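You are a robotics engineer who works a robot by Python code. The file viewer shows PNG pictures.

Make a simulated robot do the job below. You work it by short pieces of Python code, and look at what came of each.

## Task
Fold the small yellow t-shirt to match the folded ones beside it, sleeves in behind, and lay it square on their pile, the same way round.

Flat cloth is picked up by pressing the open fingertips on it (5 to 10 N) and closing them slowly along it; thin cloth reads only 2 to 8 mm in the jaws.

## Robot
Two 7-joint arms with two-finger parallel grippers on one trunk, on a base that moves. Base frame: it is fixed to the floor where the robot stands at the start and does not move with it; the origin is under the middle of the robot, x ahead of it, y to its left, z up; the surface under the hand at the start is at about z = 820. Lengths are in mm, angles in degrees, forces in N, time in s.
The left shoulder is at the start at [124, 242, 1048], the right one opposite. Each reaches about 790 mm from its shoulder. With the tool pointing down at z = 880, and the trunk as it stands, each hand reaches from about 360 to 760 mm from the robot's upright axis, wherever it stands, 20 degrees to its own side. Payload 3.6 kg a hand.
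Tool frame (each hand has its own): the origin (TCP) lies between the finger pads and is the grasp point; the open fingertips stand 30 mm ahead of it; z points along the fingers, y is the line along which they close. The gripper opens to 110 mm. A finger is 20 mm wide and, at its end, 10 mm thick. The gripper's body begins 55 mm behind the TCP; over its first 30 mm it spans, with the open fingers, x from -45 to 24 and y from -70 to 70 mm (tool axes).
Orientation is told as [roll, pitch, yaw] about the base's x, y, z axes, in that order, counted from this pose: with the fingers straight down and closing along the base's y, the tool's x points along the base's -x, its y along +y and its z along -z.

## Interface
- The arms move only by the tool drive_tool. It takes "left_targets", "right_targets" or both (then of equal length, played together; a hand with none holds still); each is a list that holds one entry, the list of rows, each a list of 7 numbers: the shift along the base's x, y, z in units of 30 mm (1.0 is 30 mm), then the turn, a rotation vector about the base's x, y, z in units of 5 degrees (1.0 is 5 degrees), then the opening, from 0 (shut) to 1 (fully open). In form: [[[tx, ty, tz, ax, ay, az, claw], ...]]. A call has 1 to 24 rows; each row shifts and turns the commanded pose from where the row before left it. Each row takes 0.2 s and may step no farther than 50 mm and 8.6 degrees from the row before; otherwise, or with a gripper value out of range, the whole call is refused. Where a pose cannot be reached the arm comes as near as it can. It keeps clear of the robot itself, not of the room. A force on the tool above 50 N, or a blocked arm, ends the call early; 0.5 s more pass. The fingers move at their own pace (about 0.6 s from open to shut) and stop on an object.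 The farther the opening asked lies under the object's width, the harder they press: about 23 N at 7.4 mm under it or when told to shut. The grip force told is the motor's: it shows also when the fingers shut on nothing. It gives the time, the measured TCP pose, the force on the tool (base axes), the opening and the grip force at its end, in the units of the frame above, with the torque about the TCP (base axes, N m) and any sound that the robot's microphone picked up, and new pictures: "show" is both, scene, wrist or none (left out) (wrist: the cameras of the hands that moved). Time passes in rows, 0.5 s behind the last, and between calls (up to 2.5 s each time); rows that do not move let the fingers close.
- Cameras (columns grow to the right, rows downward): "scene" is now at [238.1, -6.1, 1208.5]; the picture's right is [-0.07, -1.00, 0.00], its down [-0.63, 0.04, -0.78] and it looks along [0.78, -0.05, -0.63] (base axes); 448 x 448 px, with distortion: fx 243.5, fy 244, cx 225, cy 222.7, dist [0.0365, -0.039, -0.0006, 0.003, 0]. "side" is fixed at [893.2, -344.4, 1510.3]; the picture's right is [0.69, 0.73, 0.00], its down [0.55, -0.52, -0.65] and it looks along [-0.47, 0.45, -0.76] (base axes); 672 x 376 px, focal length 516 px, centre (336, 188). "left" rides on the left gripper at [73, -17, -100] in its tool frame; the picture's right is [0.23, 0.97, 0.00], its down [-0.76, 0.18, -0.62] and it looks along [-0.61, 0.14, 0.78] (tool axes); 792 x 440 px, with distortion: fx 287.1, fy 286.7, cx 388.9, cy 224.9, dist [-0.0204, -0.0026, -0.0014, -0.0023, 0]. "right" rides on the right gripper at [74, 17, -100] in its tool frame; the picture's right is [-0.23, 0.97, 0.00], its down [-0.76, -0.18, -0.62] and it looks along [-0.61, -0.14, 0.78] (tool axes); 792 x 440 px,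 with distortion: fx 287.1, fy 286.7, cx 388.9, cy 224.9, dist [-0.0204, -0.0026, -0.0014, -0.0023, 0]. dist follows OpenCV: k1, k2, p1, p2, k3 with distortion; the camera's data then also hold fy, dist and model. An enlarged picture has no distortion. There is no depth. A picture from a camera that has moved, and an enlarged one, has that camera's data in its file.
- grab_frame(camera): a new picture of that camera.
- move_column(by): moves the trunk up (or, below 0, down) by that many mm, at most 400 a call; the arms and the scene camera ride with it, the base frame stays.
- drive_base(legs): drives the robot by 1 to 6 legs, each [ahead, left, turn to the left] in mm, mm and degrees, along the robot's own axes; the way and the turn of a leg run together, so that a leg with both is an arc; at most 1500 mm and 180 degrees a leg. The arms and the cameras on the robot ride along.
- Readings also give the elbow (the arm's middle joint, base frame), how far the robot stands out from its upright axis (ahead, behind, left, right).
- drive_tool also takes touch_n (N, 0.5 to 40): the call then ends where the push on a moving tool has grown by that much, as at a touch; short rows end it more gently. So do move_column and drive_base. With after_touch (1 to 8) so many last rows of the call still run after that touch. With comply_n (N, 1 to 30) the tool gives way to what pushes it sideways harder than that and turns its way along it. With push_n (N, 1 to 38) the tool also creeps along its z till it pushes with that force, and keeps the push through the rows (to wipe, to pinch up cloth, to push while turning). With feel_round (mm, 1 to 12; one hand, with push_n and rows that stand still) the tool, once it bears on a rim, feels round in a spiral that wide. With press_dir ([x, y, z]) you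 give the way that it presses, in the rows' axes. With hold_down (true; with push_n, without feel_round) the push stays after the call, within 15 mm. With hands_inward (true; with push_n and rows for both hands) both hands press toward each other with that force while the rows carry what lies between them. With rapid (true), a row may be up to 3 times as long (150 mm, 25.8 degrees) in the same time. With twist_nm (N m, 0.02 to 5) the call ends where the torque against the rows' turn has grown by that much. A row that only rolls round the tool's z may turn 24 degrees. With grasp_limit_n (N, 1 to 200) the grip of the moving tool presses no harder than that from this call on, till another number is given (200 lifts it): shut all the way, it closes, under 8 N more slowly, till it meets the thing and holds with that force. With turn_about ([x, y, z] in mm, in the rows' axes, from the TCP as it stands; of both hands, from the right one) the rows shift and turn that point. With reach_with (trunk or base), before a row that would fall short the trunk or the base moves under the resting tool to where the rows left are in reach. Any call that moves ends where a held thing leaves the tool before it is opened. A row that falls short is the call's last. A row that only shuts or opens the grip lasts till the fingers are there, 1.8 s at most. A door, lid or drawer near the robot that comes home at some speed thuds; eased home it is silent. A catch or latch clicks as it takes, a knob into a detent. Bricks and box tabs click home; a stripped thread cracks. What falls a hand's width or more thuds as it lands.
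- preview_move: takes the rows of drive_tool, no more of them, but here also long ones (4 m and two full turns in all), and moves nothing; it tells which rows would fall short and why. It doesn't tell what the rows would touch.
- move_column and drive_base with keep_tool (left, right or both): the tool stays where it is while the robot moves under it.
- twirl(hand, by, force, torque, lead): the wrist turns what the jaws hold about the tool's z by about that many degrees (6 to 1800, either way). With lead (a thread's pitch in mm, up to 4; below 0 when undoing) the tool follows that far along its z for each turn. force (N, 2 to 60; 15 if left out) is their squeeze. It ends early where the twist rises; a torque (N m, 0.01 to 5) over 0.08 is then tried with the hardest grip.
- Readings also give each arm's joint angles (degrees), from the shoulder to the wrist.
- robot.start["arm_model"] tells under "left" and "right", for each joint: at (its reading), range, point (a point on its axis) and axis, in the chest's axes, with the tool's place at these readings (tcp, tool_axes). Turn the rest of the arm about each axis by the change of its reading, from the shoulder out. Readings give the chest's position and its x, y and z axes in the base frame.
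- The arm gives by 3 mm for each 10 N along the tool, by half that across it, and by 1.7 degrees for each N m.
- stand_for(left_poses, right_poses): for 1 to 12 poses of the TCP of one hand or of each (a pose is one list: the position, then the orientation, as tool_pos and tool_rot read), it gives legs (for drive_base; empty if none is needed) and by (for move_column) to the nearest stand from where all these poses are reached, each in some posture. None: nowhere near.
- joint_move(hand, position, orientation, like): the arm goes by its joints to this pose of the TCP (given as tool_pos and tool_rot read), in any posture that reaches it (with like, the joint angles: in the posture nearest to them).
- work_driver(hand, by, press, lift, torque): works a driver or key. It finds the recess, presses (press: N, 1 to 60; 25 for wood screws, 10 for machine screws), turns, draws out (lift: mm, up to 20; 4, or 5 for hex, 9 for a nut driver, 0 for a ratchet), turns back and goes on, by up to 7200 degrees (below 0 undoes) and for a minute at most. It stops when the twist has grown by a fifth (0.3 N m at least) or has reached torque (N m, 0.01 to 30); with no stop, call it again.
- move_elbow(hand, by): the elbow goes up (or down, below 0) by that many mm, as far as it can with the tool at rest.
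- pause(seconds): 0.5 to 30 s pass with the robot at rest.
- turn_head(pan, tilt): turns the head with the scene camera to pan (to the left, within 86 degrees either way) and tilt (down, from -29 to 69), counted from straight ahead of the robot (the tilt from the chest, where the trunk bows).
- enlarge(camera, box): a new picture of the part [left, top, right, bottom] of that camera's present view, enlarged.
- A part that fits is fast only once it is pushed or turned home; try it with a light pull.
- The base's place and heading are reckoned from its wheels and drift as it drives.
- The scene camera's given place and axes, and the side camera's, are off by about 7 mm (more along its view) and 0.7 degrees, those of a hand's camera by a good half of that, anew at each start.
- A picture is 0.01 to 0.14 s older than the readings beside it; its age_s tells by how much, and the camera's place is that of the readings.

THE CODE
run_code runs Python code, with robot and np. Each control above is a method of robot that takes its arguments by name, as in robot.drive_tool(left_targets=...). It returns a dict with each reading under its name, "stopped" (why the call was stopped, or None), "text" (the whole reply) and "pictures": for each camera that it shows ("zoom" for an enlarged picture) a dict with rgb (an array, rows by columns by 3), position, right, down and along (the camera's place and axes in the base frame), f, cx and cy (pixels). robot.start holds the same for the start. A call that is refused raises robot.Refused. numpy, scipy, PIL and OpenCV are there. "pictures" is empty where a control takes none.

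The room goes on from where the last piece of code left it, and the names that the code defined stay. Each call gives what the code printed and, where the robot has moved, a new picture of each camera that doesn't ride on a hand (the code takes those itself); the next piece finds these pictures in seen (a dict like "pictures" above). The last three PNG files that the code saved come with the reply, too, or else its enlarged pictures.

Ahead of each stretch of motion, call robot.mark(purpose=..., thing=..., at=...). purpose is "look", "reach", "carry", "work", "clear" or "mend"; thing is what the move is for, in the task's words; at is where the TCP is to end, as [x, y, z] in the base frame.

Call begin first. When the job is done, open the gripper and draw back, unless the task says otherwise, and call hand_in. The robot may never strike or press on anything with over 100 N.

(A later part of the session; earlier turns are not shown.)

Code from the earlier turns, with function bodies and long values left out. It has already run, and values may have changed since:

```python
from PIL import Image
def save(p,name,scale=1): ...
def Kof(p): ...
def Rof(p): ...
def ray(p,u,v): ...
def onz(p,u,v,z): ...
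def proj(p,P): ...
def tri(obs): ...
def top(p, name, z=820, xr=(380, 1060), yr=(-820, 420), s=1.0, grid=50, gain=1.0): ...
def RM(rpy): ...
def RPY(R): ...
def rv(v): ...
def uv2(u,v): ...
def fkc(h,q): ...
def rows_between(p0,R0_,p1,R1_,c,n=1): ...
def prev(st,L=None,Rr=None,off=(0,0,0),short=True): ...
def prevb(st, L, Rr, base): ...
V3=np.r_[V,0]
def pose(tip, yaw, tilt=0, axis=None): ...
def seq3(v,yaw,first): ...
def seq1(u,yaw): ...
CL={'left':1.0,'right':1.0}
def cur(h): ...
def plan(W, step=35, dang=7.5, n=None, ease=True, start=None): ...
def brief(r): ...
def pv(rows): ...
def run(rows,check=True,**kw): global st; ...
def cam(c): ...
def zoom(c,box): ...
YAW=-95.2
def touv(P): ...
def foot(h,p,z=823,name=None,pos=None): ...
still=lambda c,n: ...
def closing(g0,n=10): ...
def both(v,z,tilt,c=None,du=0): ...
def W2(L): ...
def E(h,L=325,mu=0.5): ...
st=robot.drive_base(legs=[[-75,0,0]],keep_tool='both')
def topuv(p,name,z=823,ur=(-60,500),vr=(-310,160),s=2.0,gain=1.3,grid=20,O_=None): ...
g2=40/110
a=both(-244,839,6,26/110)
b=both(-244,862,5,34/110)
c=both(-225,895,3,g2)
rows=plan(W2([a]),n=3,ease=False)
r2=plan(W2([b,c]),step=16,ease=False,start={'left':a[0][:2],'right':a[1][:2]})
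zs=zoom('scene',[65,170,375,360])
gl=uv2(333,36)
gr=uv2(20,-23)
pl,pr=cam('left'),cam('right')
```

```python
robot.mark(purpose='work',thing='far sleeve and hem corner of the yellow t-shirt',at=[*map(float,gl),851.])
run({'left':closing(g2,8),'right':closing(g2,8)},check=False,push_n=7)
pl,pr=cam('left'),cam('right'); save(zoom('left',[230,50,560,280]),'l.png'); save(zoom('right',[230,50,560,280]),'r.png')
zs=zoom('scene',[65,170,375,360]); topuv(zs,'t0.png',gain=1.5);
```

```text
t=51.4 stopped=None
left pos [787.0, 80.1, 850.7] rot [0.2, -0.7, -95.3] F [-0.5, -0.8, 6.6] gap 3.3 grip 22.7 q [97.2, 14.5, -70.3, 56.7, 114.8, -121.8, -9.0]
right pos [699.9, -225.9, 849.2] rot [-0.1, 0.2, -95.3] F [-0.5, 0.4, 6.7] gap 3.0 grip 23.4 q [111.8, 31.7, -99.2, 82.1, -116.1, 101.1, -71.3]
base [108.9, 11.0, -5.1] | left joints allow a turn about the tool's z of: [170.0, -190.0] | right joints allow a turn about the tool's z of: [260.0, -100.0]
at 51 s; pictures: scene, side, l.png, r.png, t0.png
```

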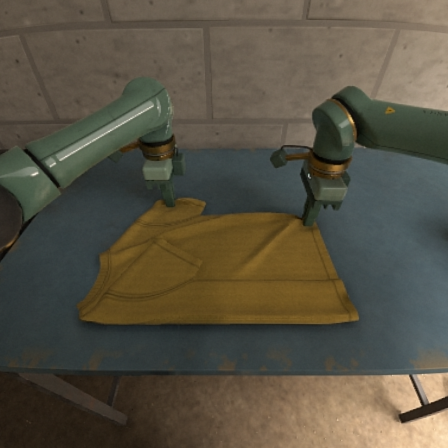

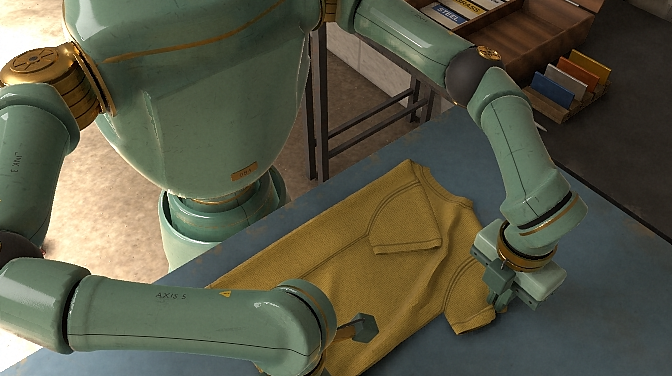

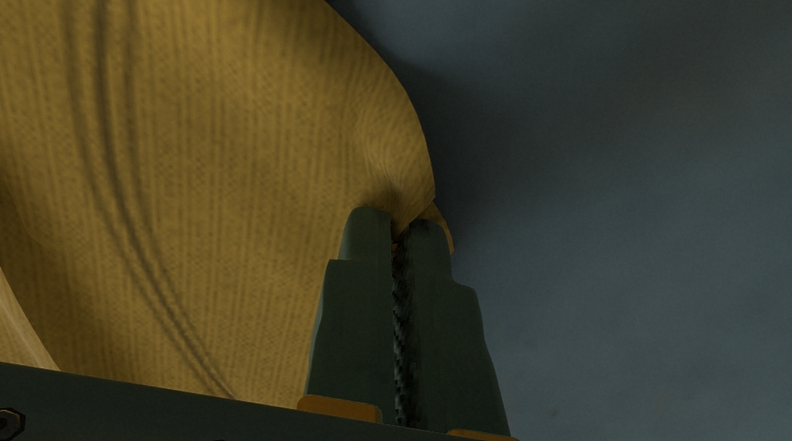

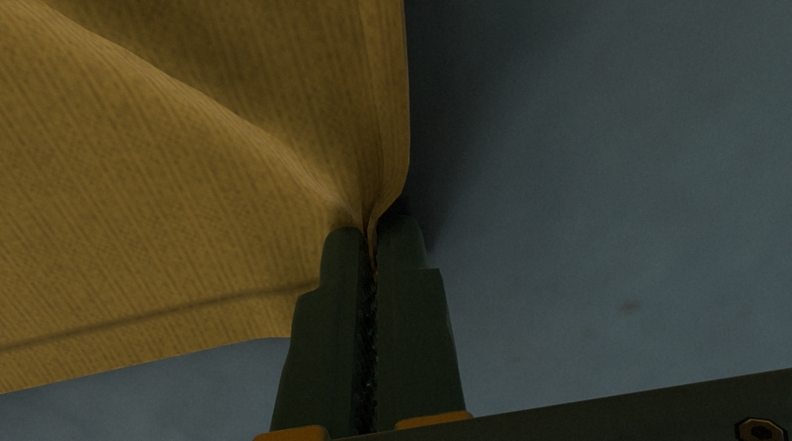

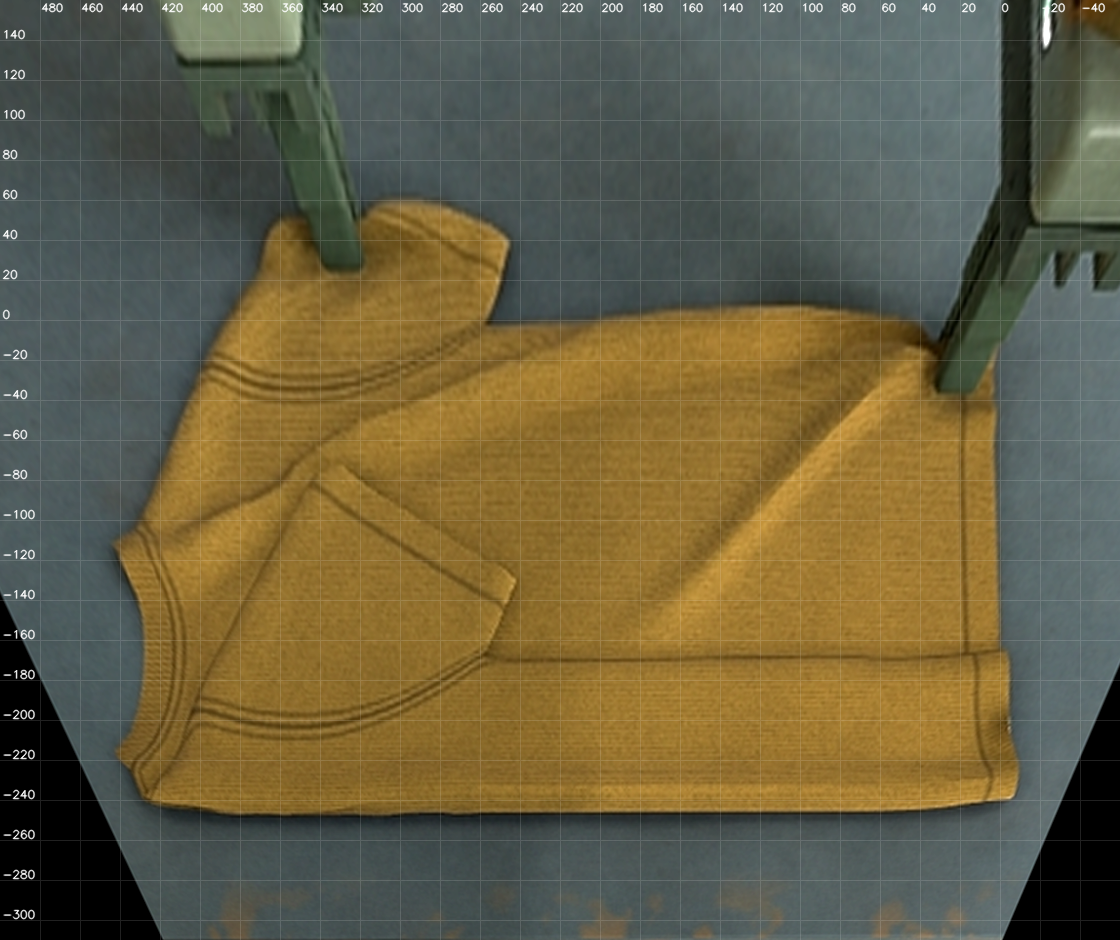

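```python
def LR(l,r,c=None): return (*pose([*uv2(333,l[0]),l[1]],YAW,l[2]),c),(*pose([*uv2(20,r[0]),r[1]],YAW,r[2]),c)
robot.mark(purpose='work',thing='far side of the yellow t-shirt',at=[*map(float,uv2(333,-185)),875.])
for tl,tr in ((40,50),(32,50),(25,45)):
    L=[LR((35,842,0),(-23,835,0)),LR((8,900,0),(-36,864,0)),LR((-60,938,5),(-64,882,8)),LR((-130,912,tl*.65),(-93,870,tr*.65)),LR((-167,852,tl),(-110,848,tr))]
    rows=plan(W2(L),step=16,dang=5); t=pv(rows); print(len(rows['left']),t[:300])
    if 'every row' in t: break
run(rows)
pl,pr=cam('left'),cam('right'); save(pl,'l.png'); save(pr,'r.png')
zs=zoom('scene',[65,170,375,360]); topuv(zs,'t0.png',z=828,gain=1.5);
```

```text
23 left hand would fall short: row 22, 23 (row 22: joint 4 at its end (1 is at the shoulder); short by 10.0 mm and 2.0 degrees; the last pose is in reach with the trunk moved by 50.0 mm; with reach_with the robot looks for a place from which the rows are in reach)
right hand would fall short: row 22, 2
23 right hand would fall short: row 22, 23 (row 22: joint 3, 5 at its end (1 is at the shoulder); short by 6.0 mm and 3.0 degrees; another posture of the arm reaches the last pose; with reach_with the robot looks for a place from which the rows are in reach)
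23 every row is in reach
t=56.5 stopped=None
left pos [573.6, 100.1, 875.0] rot [24.5, 0.5, -94.9] F [-0.1, -0.2, 0.4] gap 3.3 grip 23.3 q [100.7, 39.9, -83.4, 137.1, 105.9, -121.7, 46.0]
right pos [593.3, -216.2, 864.8] rot [44.8, -0.4, -95.1] F [1.6, 0.7, 0.1] gap 2.6 grip 23.1 q [144.8, 31.7, -143.3, 140.9, -163.6, 75.2, 14.1]
base [108.9, 11.0, -5.2] | left joints allow a turn about the tool's z of: [230.0, -130.0] | right joints allow a turn about the tool's z of: [160.0, -190.0]
at 57 s; pictures: scene, side, l.png, r.png, t0.png
```

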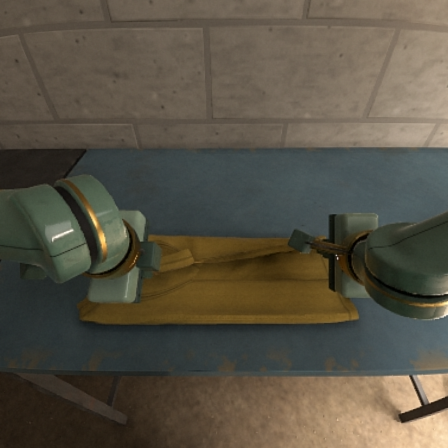

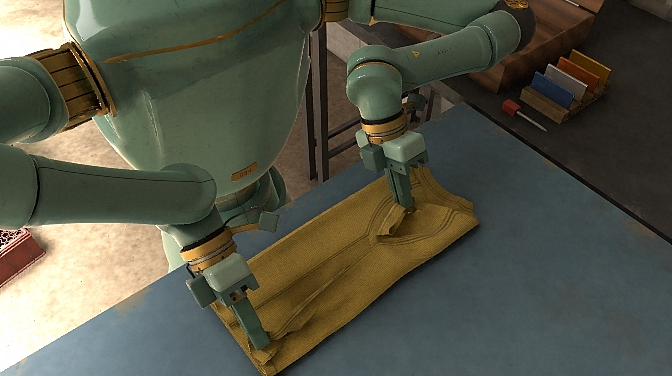

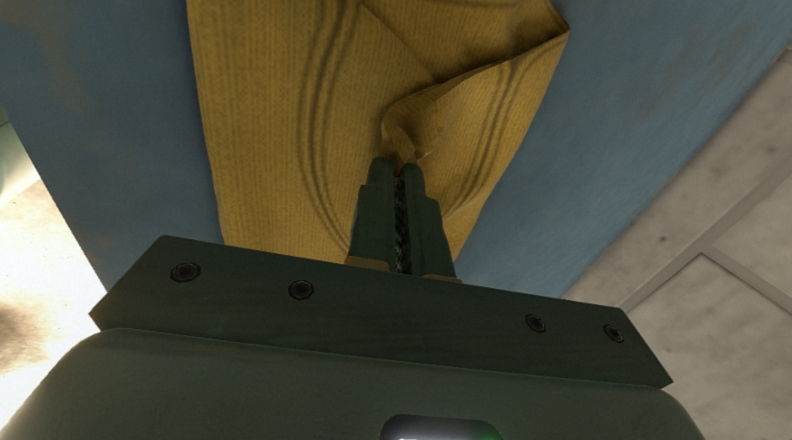

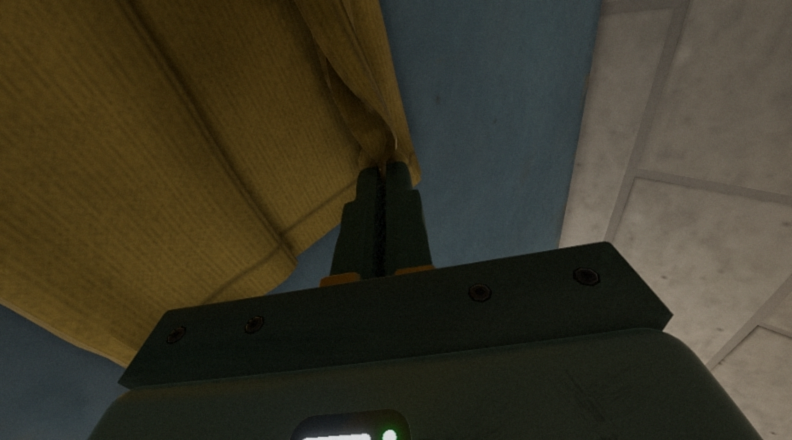

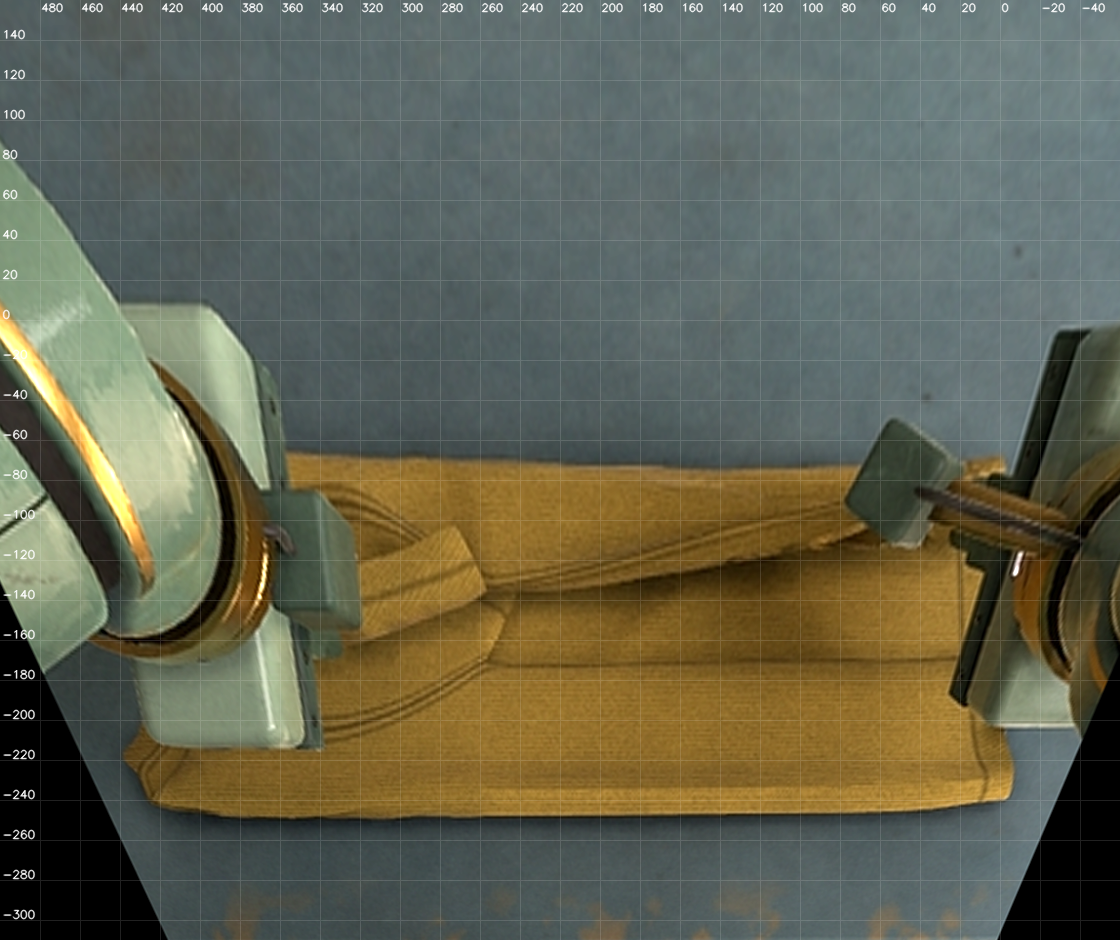

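```python
zd=zoom('side',[195,150,495,376]); save(zd,'z0.png',1.8); topuv(zd,'t1.png',z=830,gain=1.6,vr=(-290,-20),s=2.3)
save(zoom('side',[215,280,365,376]),'z1.png',1.5)
```

```text
at 57 s; pictures: z0.png, t1.png, z1.png
```

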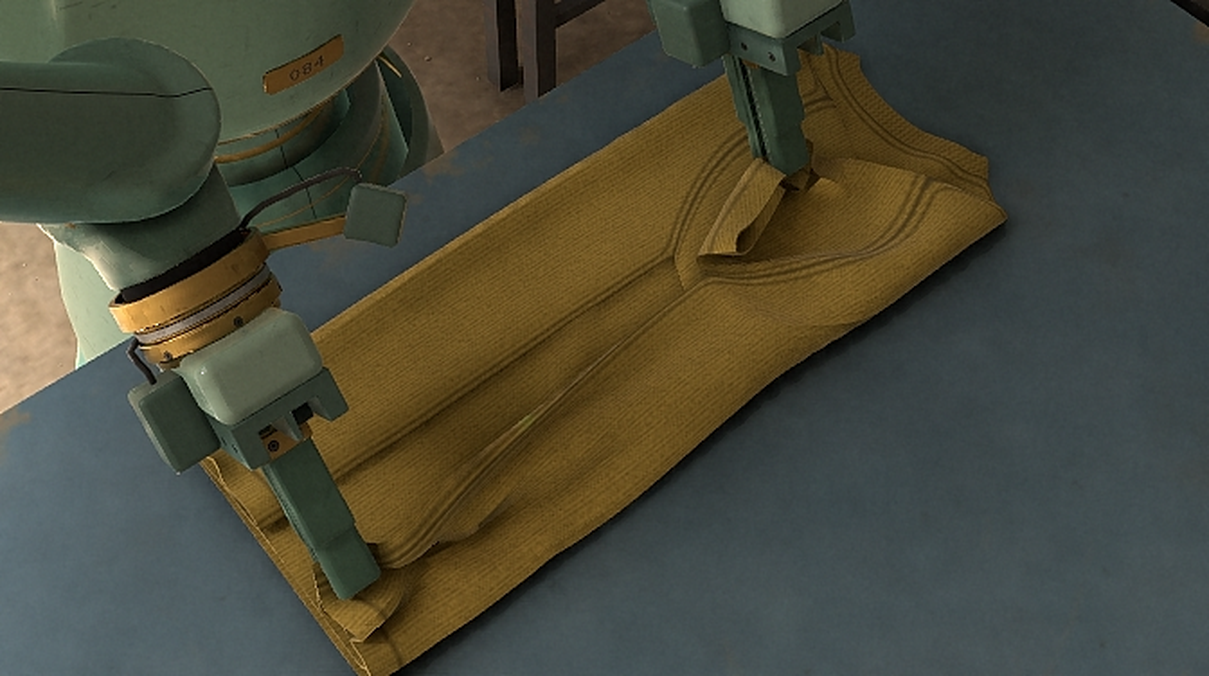

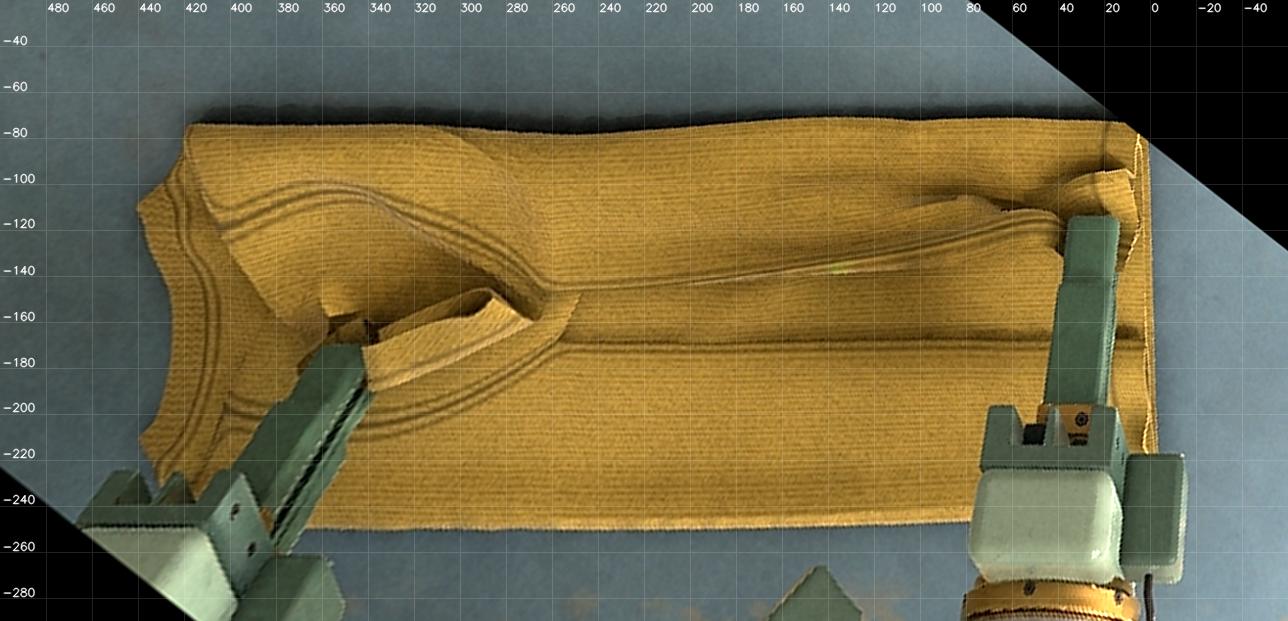

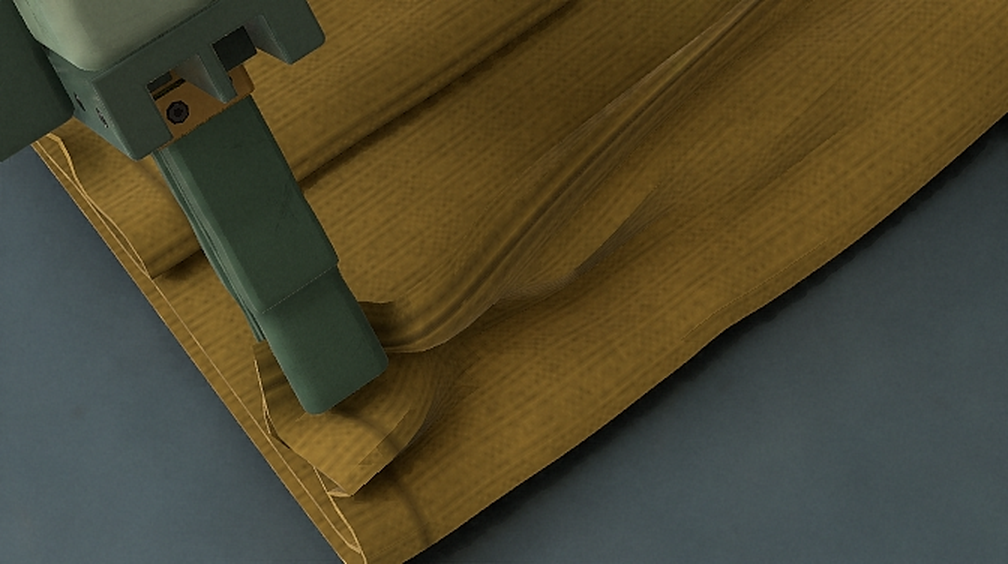

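```python
robot.mark(purpose='clear',thing='far side of the yellow t-shirt',at=[*map(float,uv2(333,-225)),930.])
c1=18/110
a=LR((-168,853,24),(-111,847,44),c1)
rows=plan(W2([a]),n=2,ease=False)
L=[LR((-195,852,15),(-135,848,34),c1),LR((-218,858,7),(-160,858,23),22/110),LR((-222,905,3),(-175,905,12),34/110)]
CL.update(left=c1,right=c1)
r2=plan(W2(L),step=12,dang=4,start={'left':a[0][:2],'right':a[1][:2]})
for h in rows: rows[h]+=r2[h]
print(len(rows['left'])); 
if run(rows) is None: CL.update(left=0,right=0)
zd=zoom('side',[195,150,495,376]); save(zd,'z0.png',1.8); topuv(zd,'t1.png',z=830,gain=1.6,vr=(-290,-20),s=2.3)
pl,pr=cam('left'),cam('right'); Image.fromarray(np.vstack([pl['rgb'],pr['rgb']])).save('lr.png')
```

```text
14
t=60.0 stopped=None
left pos [528.1, 104.1, 935.5] rot [3.4, -0.2, -95.5] F [0.2, -0.3, 0.3] gap 33.7 grip 0.1 q [113.0, 39.7, -79.5, 130.6, 141.0, -120.8, 42.8]
right pos [542.9, -211.8, 934.5] rot [12.0, 0.3, -95.4] F [0.4, 0.4, 0.1] gap 34.0 grip 0.1 q [148.6, 44.4, -120.9, 130.7, -103.3, 82.6, -34.7]
base [108.9, 11.0, -5.1] | left joints allow a turn about the tool's z of: [240.0, -180.0] | right joints allow a turn about the tool's z of: [210.0, -140.0]
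at 60 s; pictures: scene, side, z0.png, t1.png, lr.png
```

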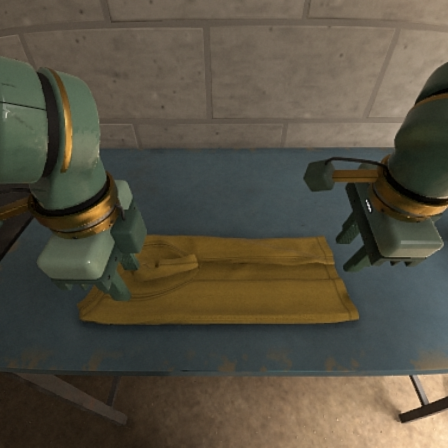

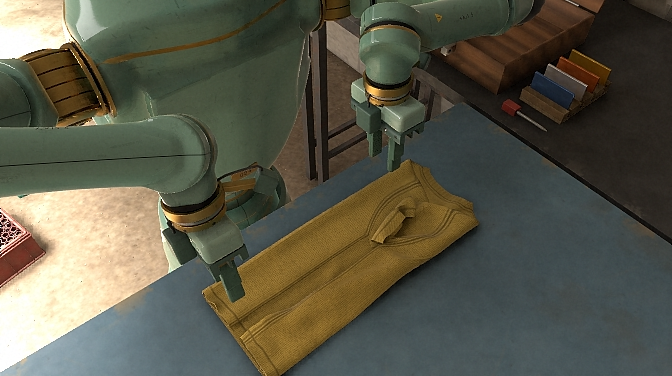

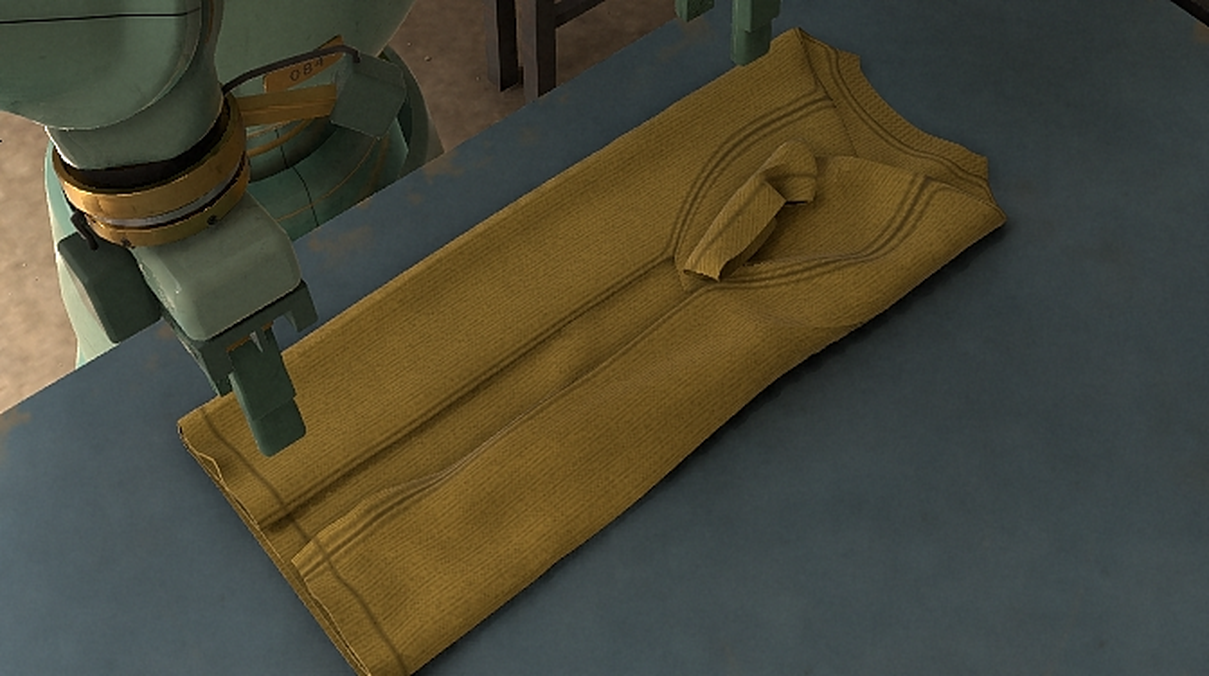

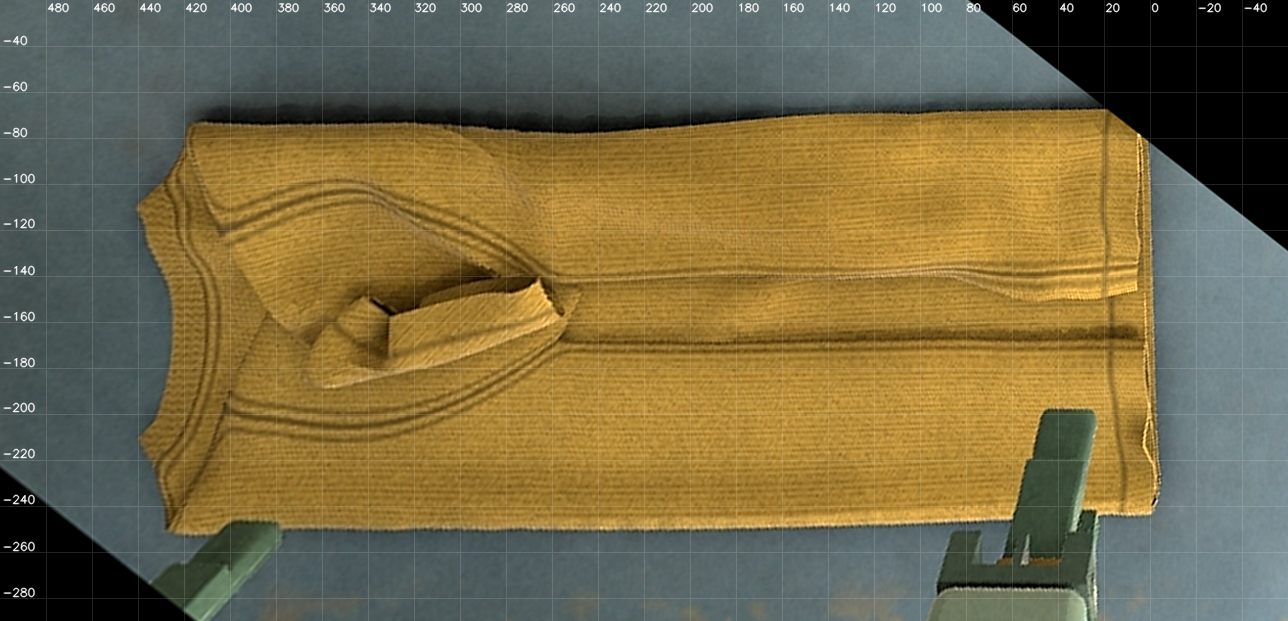

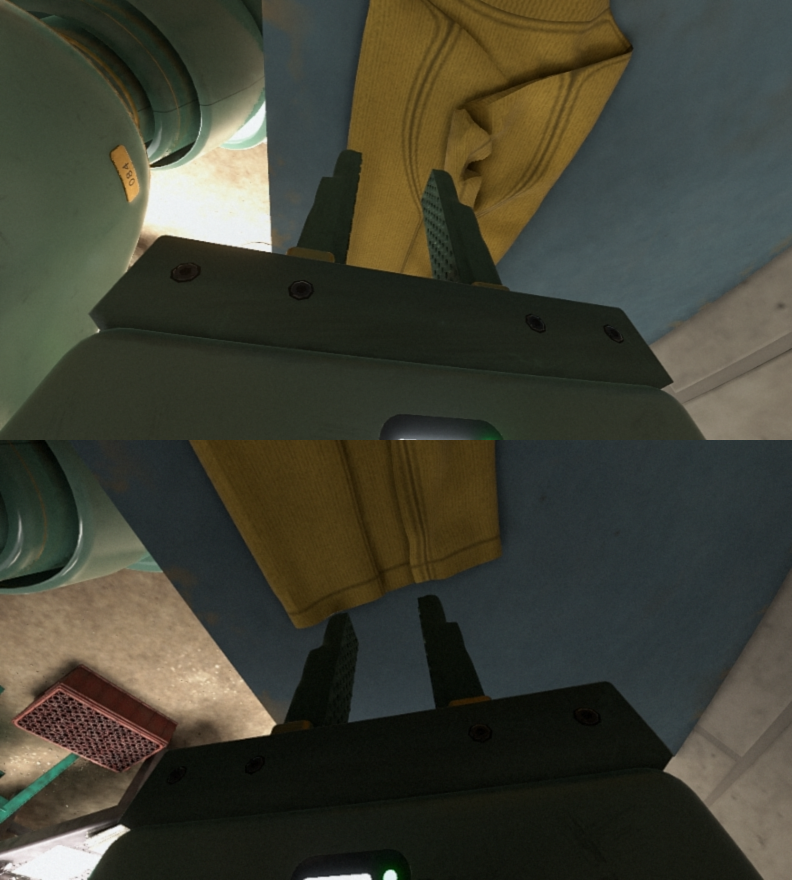

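```python
z1=zoom('side',[350,175,462,262]); save(z1,'z0.png',1.6)
z2=zoom('left',[400,50,600,250]); save(z2,'z1.png',1.4)
z3=zoom('scene',[125,225,215,310]); save(z3,'z2.png',2)
```

```text
at 60 s; pictures: z0.png, z1.png, z2.png
```

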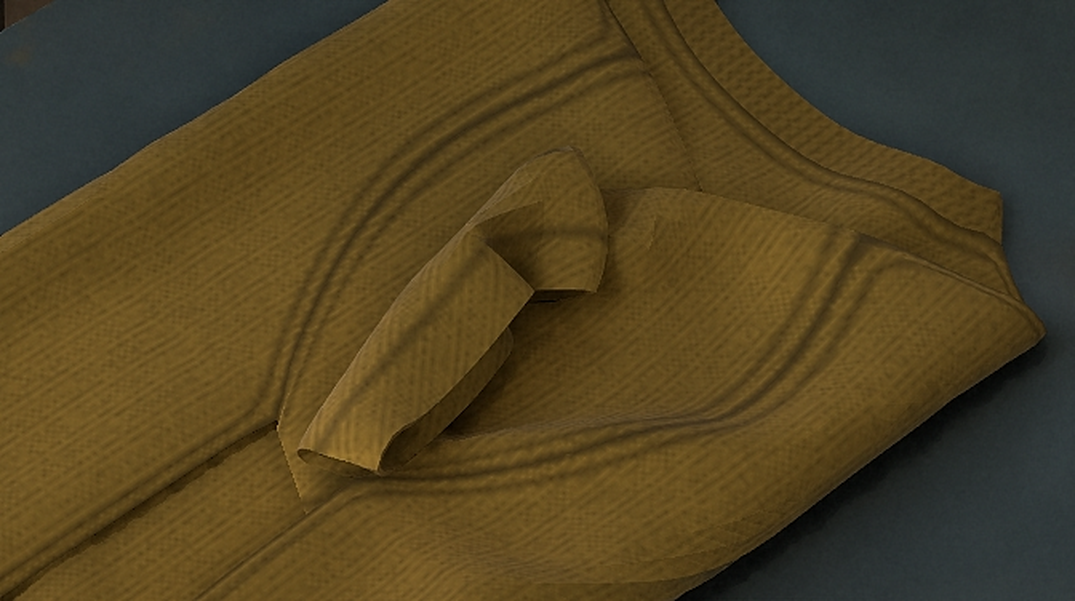

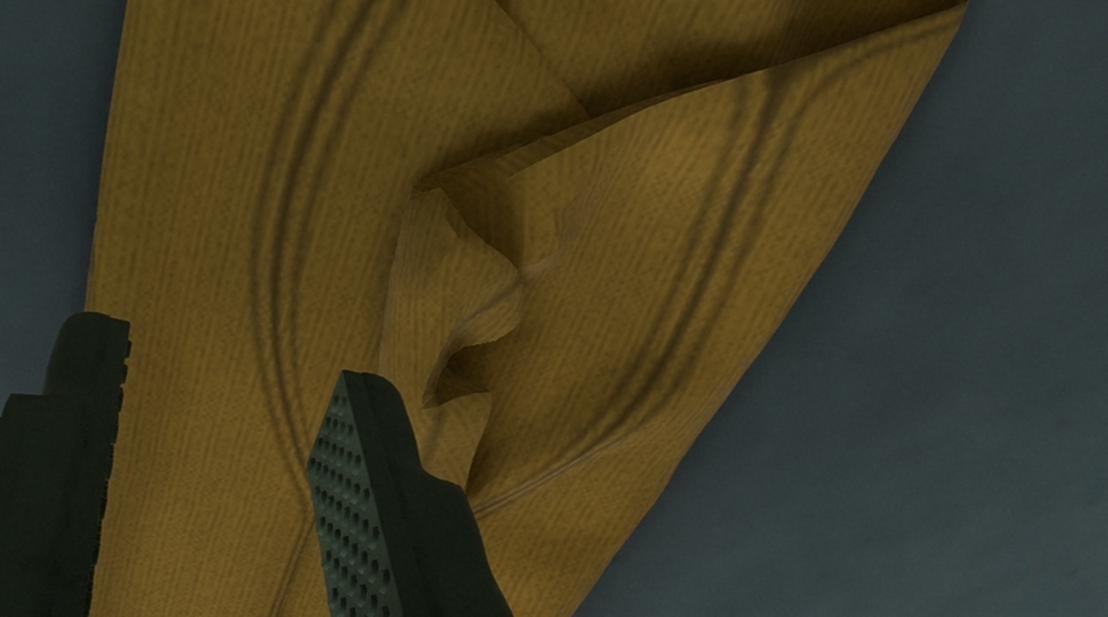

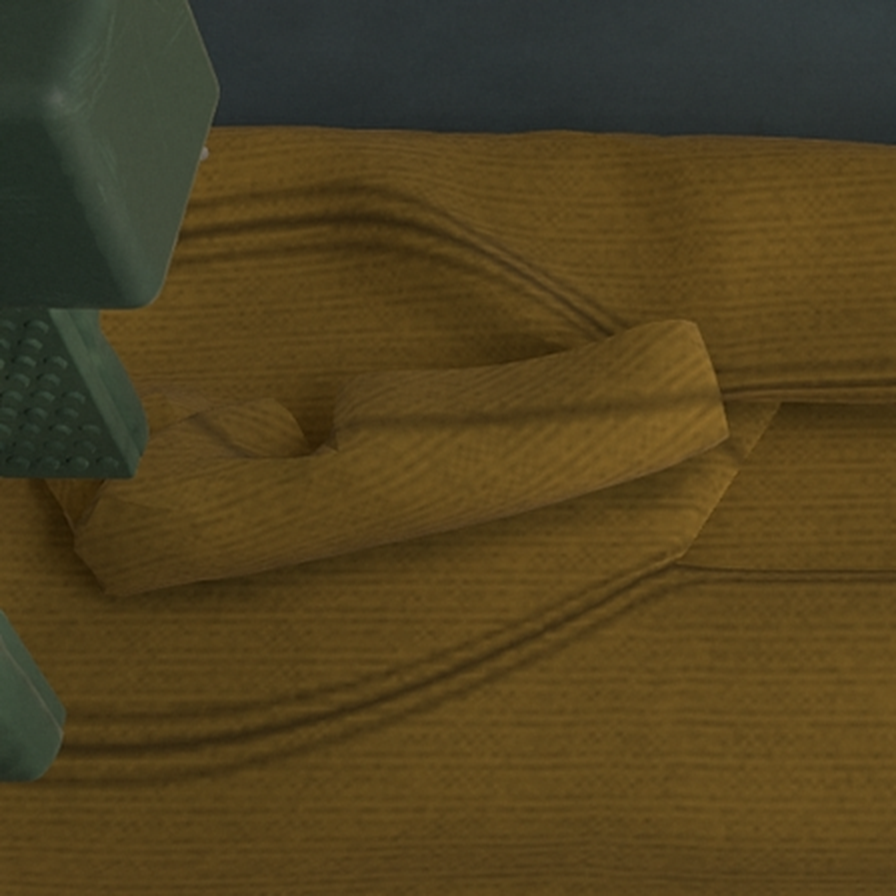

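```python
def T(*obs):
    X,e=tri(obs); return touv(X),round(X[2],1),e
print('cuff kink',T((z1,533/1.6,291/1.6),(z2,490/1.4,392/1.4),(z3,345/2,378/2)))
print('cuff low corner',T((z1,380/1.6,472/1.6),(z3,693/2,322/2)))
print('fold low',T((z1,300/1.6,453/1.6),(z3,728/2,438/2)))
print('fold top',T((z1,578/1.6,149/1.6),(z2,415/1.4,190/1.4),(z3,112/2,594/2)))
print('cuff tip',T((z1,597/1.6,291/1.6),(z2,520/1.4,320/1.4)))
print('armpit1',T((z1,277/1.6,424/1.6),(z3,680/2,563/2)))
print('shoulder2',T((z1,850/1.6,231/1.6),(z2,765/1.4,70/1.4)))
print('corner2',T((z1,1044/1.6,335/1.6),(z2,966/1.4,3/1.4)))
print('cross',T((z1,700/1.6,191/1.6),(z2,590/1.4,117/1.4)))
```

```text
cuff kink (array([ 317.5, -146.5]), np.float64(849.1), [array([0.4, 4.1]), array([-2.4,  5. ]), array([-7.3,  1.2])])
cuff low corner (array([ 256.1, -132.3]), np.float64(848.3), [array([-2.9,  1.6]), array([-3. , -1.3])])
fold low (array([ 249.2, -151.5]), np.float64(840.0), [array([-3.6,  1.9]), array([-3.9, -1.7])])
fold top (array([ 357.6, -178.6]), np.float64(836.1), [array([-12.4,  10.6]), array([-1.2,  2. ]), array([-19.4,  -7.3])])
cuff tip (array([ 335.7, -142.9]), np.float64(840.5), [array([-0.2, -0. ]), array([ 0.2, -0.1])])
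armpit1 (array([ 257.4, -168. ]), np.float64(825.8), [array([-3.5,  1.8]), array([-3.8, -1.6])])
shoulder2 (array([ 396.6, -118.1]), np.float64(840.7), [array([ 2.5, -0.6]), array([-3.7,  2.2])])
corner2 (array([417.5, -73.7]), np.float64(828.3), [array([-0.4,  0.1]), array([ 0.6, -0.4])])
cross (array([ 379.5, -149.4]), np.float64(838.5), [array([ 5.4, -0.7]), array([-6.9,  4.2])])
at 60 s; pictures: none, as the robot has not moved
```

```python
Y0=-5.2
def seq3(v,yaw,first,uend=415,te=25):
    return first+[pose([*uv2(10,v),880],yaw),pose([*uv2(10,v),822],yaw),pose([*uv2(60,v),950],yaw),pose([*uv2((uend+10)/2,v),1020],yaw,5,-V3),pose([*uv2(uend-60,v),950],yaw,te*.7,-V3),pose([*uv2(uend,v),858],yaw,te,-V3)]
import re
def shortp(t): return ' || '.join(re.sub(r'; (another|no clear|the last|it does).*','',l) for l in t.split('\n'))
for base in [(109,11,-5),(100,-60,-5),(80,-100,10),(120,-100,10),(120,-180,22),(160,-180,22),(170,-260,35),(130,-260,35)]:
  for uend in (415,330):
    L=seq3(-215,Y0,[pose([*uv2(300,-215),900],Y0)],uend); Rr=seq3(-106,Y0-180,[pose([*uv2(-40,-130),930],Y0-135)],uend)
    print(base,uend,shortp(prevb(st,L,Rr,base)))
```

```text
(109, 11, -5) 415 right hand would fall short: row 6, 7 (row 6: joint 2 at its end; short by 59.0 mm and 4.0 degrees
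(109, 11, -5) 330 right hand would fall short: row 7 (row 7: joint 2 at its end; short by 75.0 mm and 6.0 degrees
(100, -60, -5) 415 right hand would fall short: row 6, 7 (row 6: joint 2 at its end; short by 130.0 mm and 10.0 degrees
(100, -60, -5) 330 right hand would fall short: row 6, 7 (row 6: joint 2 at its end; short by 50.0 mm and 5.0 degrees
(80, -100, 10) 415 right hand would fall short: row 6, 7 (row 6: joint 2 at its end; short by 75.0 mm and 6.0 degrees
(80, -100, 10) 330 right hand would fall short: row 7 (row 7: joint 2 at its end; short by 99.0 mm and 7.0 degrees
(120, -100, 10) 415 right hand would fall short: row 6, 7 (row 6: joint 2 at its end; short by 51.0 mm and 4.0 degrees
(120, -100, 10) 330 right hand would fall short: row 7 (row 7: joint 2 at its end; short by 63.0 mm and 4.0 degrees
(120, -180, 22) 415 right hand would fall short: row 6, 7 (row 6: joint 2 at its end; short by 49.0 mm and 4.0 degrees
(120, -180, 22) 330 right hand would fall short: row 7 (row 7: joint 2 at its end; short by 60.0 mm and 5.0 degrees
(160, -180, 22) 415 right hand would fall short: row 6, 7 (row 6: joint 2 at its end; short by 34.0 mm and 3.0 degrees
(160, -180, 22) 330 right hand would fall short: row 7 (row 7: joint 2 at its end; short by 35.0 mm and 2.0 degrees
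(170, -260, 35) 415 right hand would fall short: row 1, 2, 6, 7 (row 1: joint 4 at its end; short by 15.0 mm and 9.0 degrees
(170, -260, 35) 330 right hand would fall short: row 1, 2, 7 (row 1: joint 4 at its end; short by 15.0 mm and 9.0 degrees
(130, -260, 35) 415 right hand would fall short: row 6, 7 (row 6: joint 2 at its end; short by 47.0 mm and 4.0 degrees
(130, -260, 35) 330 right hand would fall short: row 7 (row 7: joint 2 at its end; short by 54.0 mm and 4.0 degrees
at 60 s; pictures: scene, side
```

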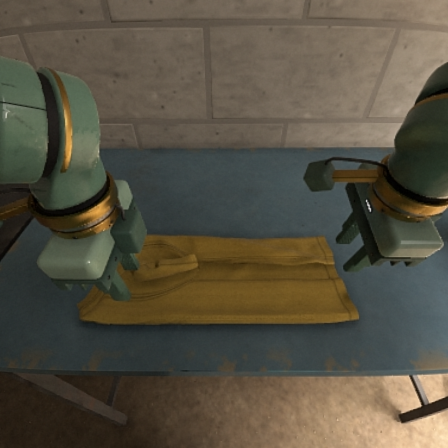

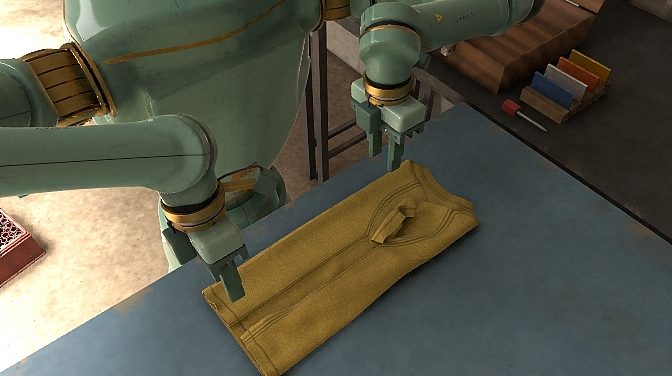

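```python
def seq3b(v,yaw,first,te=25,sh=200):
    return first+[pose([*uv2(10,v),880],yaw),pose([*uv2(10,v),822],yaw),pose([*uv2(40,v),930],yaw),pose([*uv2(115,v),1008],yaw,5,-V3),pose([*uv2(385-sh,v),930],yaw,te*.7,-V3),pose([*uv2(415-sh,v),858],yaw,te,-V3)]
for sh in (200,240):
  for te in (20,30,40):
    L=seq3b(-215,Y0,[pose([*uv2(300,-215),900],Y0)],te,sh); Rr=seq3b(-106,Y0-180,[pose([*uv2(-40,-130),930],Y0-135)],te,sh)
    print(sh,te,shortp(prevb(st,L,Rr,(108.9,11,-5.1))))
cb=26/110
YB=Y0-14
L=[(*pose([*uv2(318,-135),885],YB-12),cb),(*pose([*uv2(313,-116),858],YB),cb),(*pose([*uv2(311,-121),840],YB),cb),(*pose([*uv2(302,-160),838],YB),cb),(*pose([*uv2(292,-200),838],YB),cb),(*pose([*uv2(286,-218),846],YB),cb),(*pose([*uv2(270,-222),890],Y0-5),cb)]
rows=plan({'left':L},step=20); print(len(rows['left']),pv(rows))
```

```text
200 20 every row is in reach
200 30 every row is in reach
200 40 every row is in reach
240 20 every row is in reach
240 30 every row is in reach
240 40 every row is in reach
21 every row is in reach
at 60 s; pictures: scene, side
```

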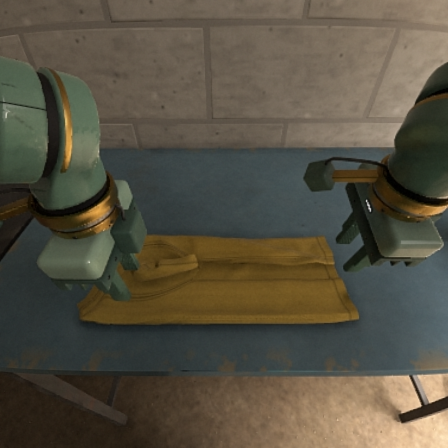

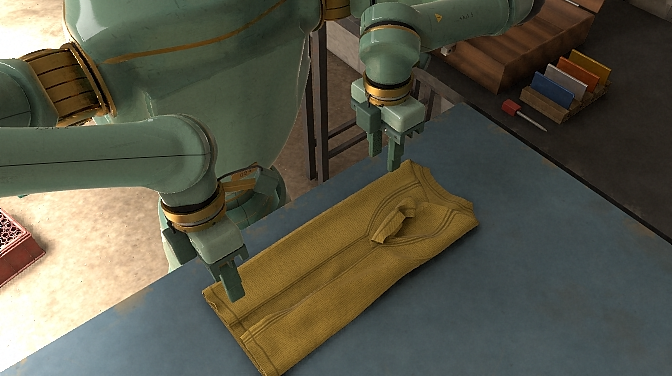

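```python
YB=Y0+8
robot.mark(purpose='mend',thing='curled sleeve of the yellow t-shirt',at=[*map(float,uv2(286,-218)),876.])
L=[(*pose([*uv2(318,-135),885],YB-20),cb),(*pose([*uv2(314,-117),858],YB),cb),(*pose([*uv2(313,-122),839],YB),cb),(*pose([*uv2(306,-160),837],YB),cb),(*pose([*uv2(298,-200),838],YB),cb),(*pose([*uv2(293,-218),847],YB),cb),(*pose([*uv2(275,-222),885],Y0),cb)]
rows=plan({'left':L},step=18); print(len(rows['left']))
run(rows)
zd=zoom('side',[195,150,495,376]); save(zd,'z0.png',1.8); topuv(zd,'t1.png',z=830,gain=1.6,vr=(-290,-20),s=2.3)
```

```text
25
t=65.8 stopped=None
left pos [526.1, 45.9, 914.8] rot [-0.1, 0.0, -5.0] F [-0.1, -0.1, -0.1] gap 24.8 grip 0.0 q [126.8, 27.9, -98.5, 123.1, 134.9, -97.7, 122.7]
right pos [542.9, -212.1, 934.3] rot [12.0, 0.3, -95.4] F [0.3, 0.1, 0.2] gap 34.0 grip 0.0 q [148.7, 44.5, -120.9, 130.8, -103.3, 82.6, -34.7]
base [108.9, 11.0, -5.1] | left joints allow a turn about the tool's z of: [340.0, -100.0]
at 66 s; pictures: scene, side, z0.png, t1.png
```

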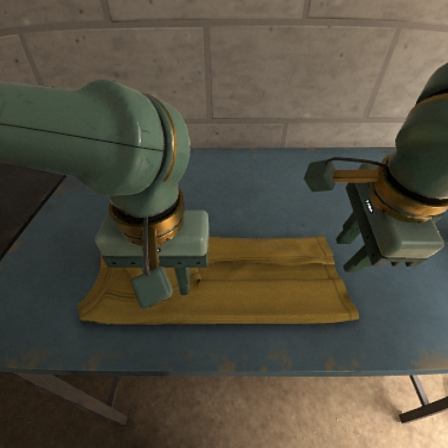

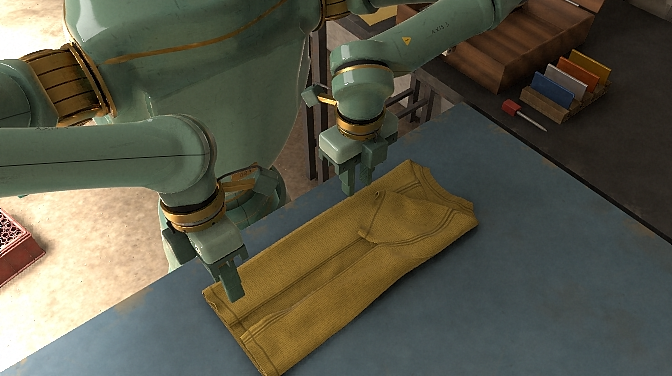

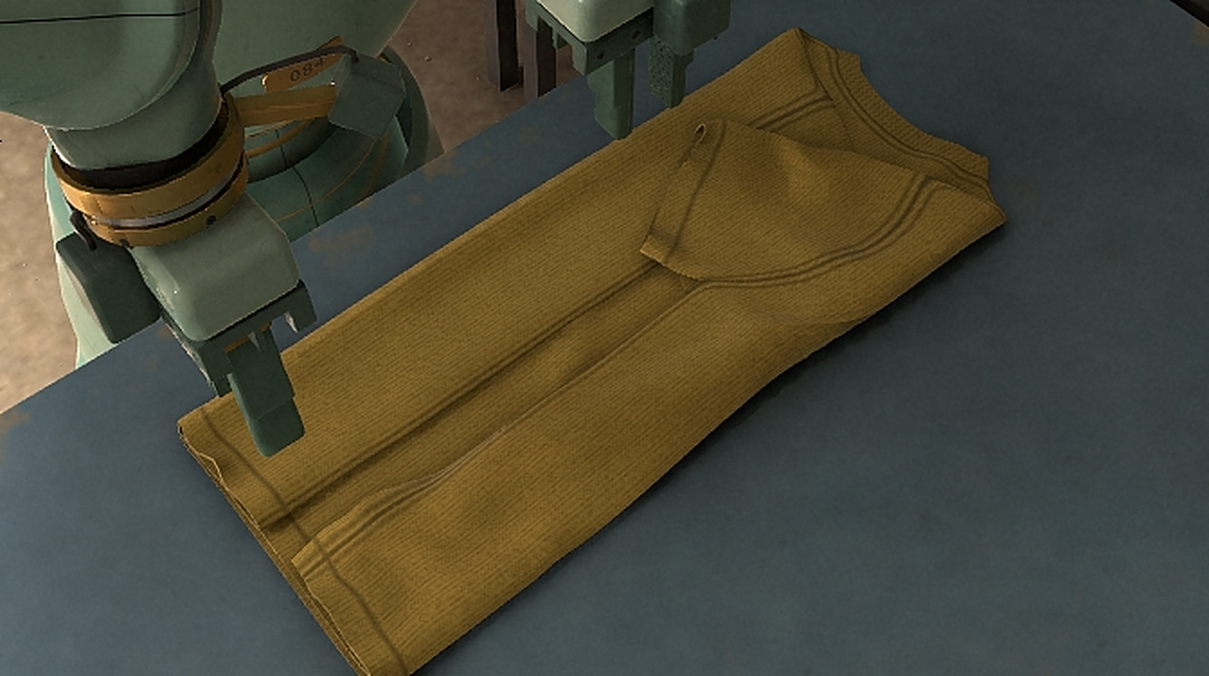

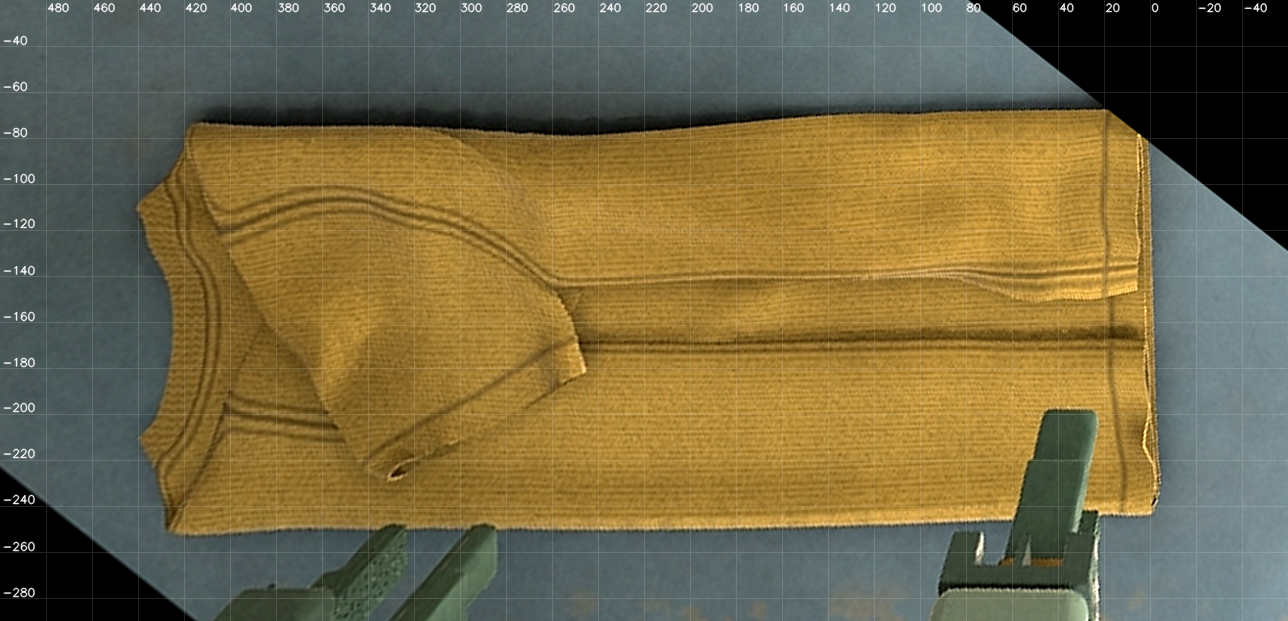

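```python
vn,vf=-212,-100
robot.mark(purpose='reach',thing='hem of the yellow t-shirt',at=[*map(float,uv2(12,vn)),851.])
YR=Y0-180
rows=plan({'left':[(*pose([*uv2(170,-220),890],Y0),g2),(*pose([*uv2(40,vn),875],Y0),g2),(*pose([*uv2(12,vn),856],Y0),g2)],
 'right':[(*pose([*uv2(0,-110),895],Y0-140),g2),(*pose([*uv2(8,vf),875],YR+3),g2),(*pose([*uv2(12,vf),856],YR),g2)]})
print(len(rows['left'])); run(rows)
pl,pr=cam('left'),cam('right'); foot('left',pl,name='l.png'); foot('right',pr,name='r.png')
```

```text
15
t=69.2 stopped=None
left pos [511.5, -217.2, 885.6] rot [0.1, 0.1, -5.0] F [0.0, 0.0, 0.0] gap 39.9 grip 0.0 q [120.3, -22.0, -98.2, 70.4, 136.5, -98.5, 120.7]
right pos [622.9, -227.4, 886.3] rot [0.2, -0.5, 174.9] F [0.2, 0.1, 0.2] gap 40.3 grip 0.1 q [133.8, 37.0, -120.6, 104.0, -96.8, 86.7, 33.0]
base [108.9, 11.0, -5.1] | left joints allow a turn about the tool's z of: [310.0, -60.0] | right joints allow a turn about the tool's z of: [140.0, -200.0]
at 69 s; pictures: scene, side, l.png, r.png
```

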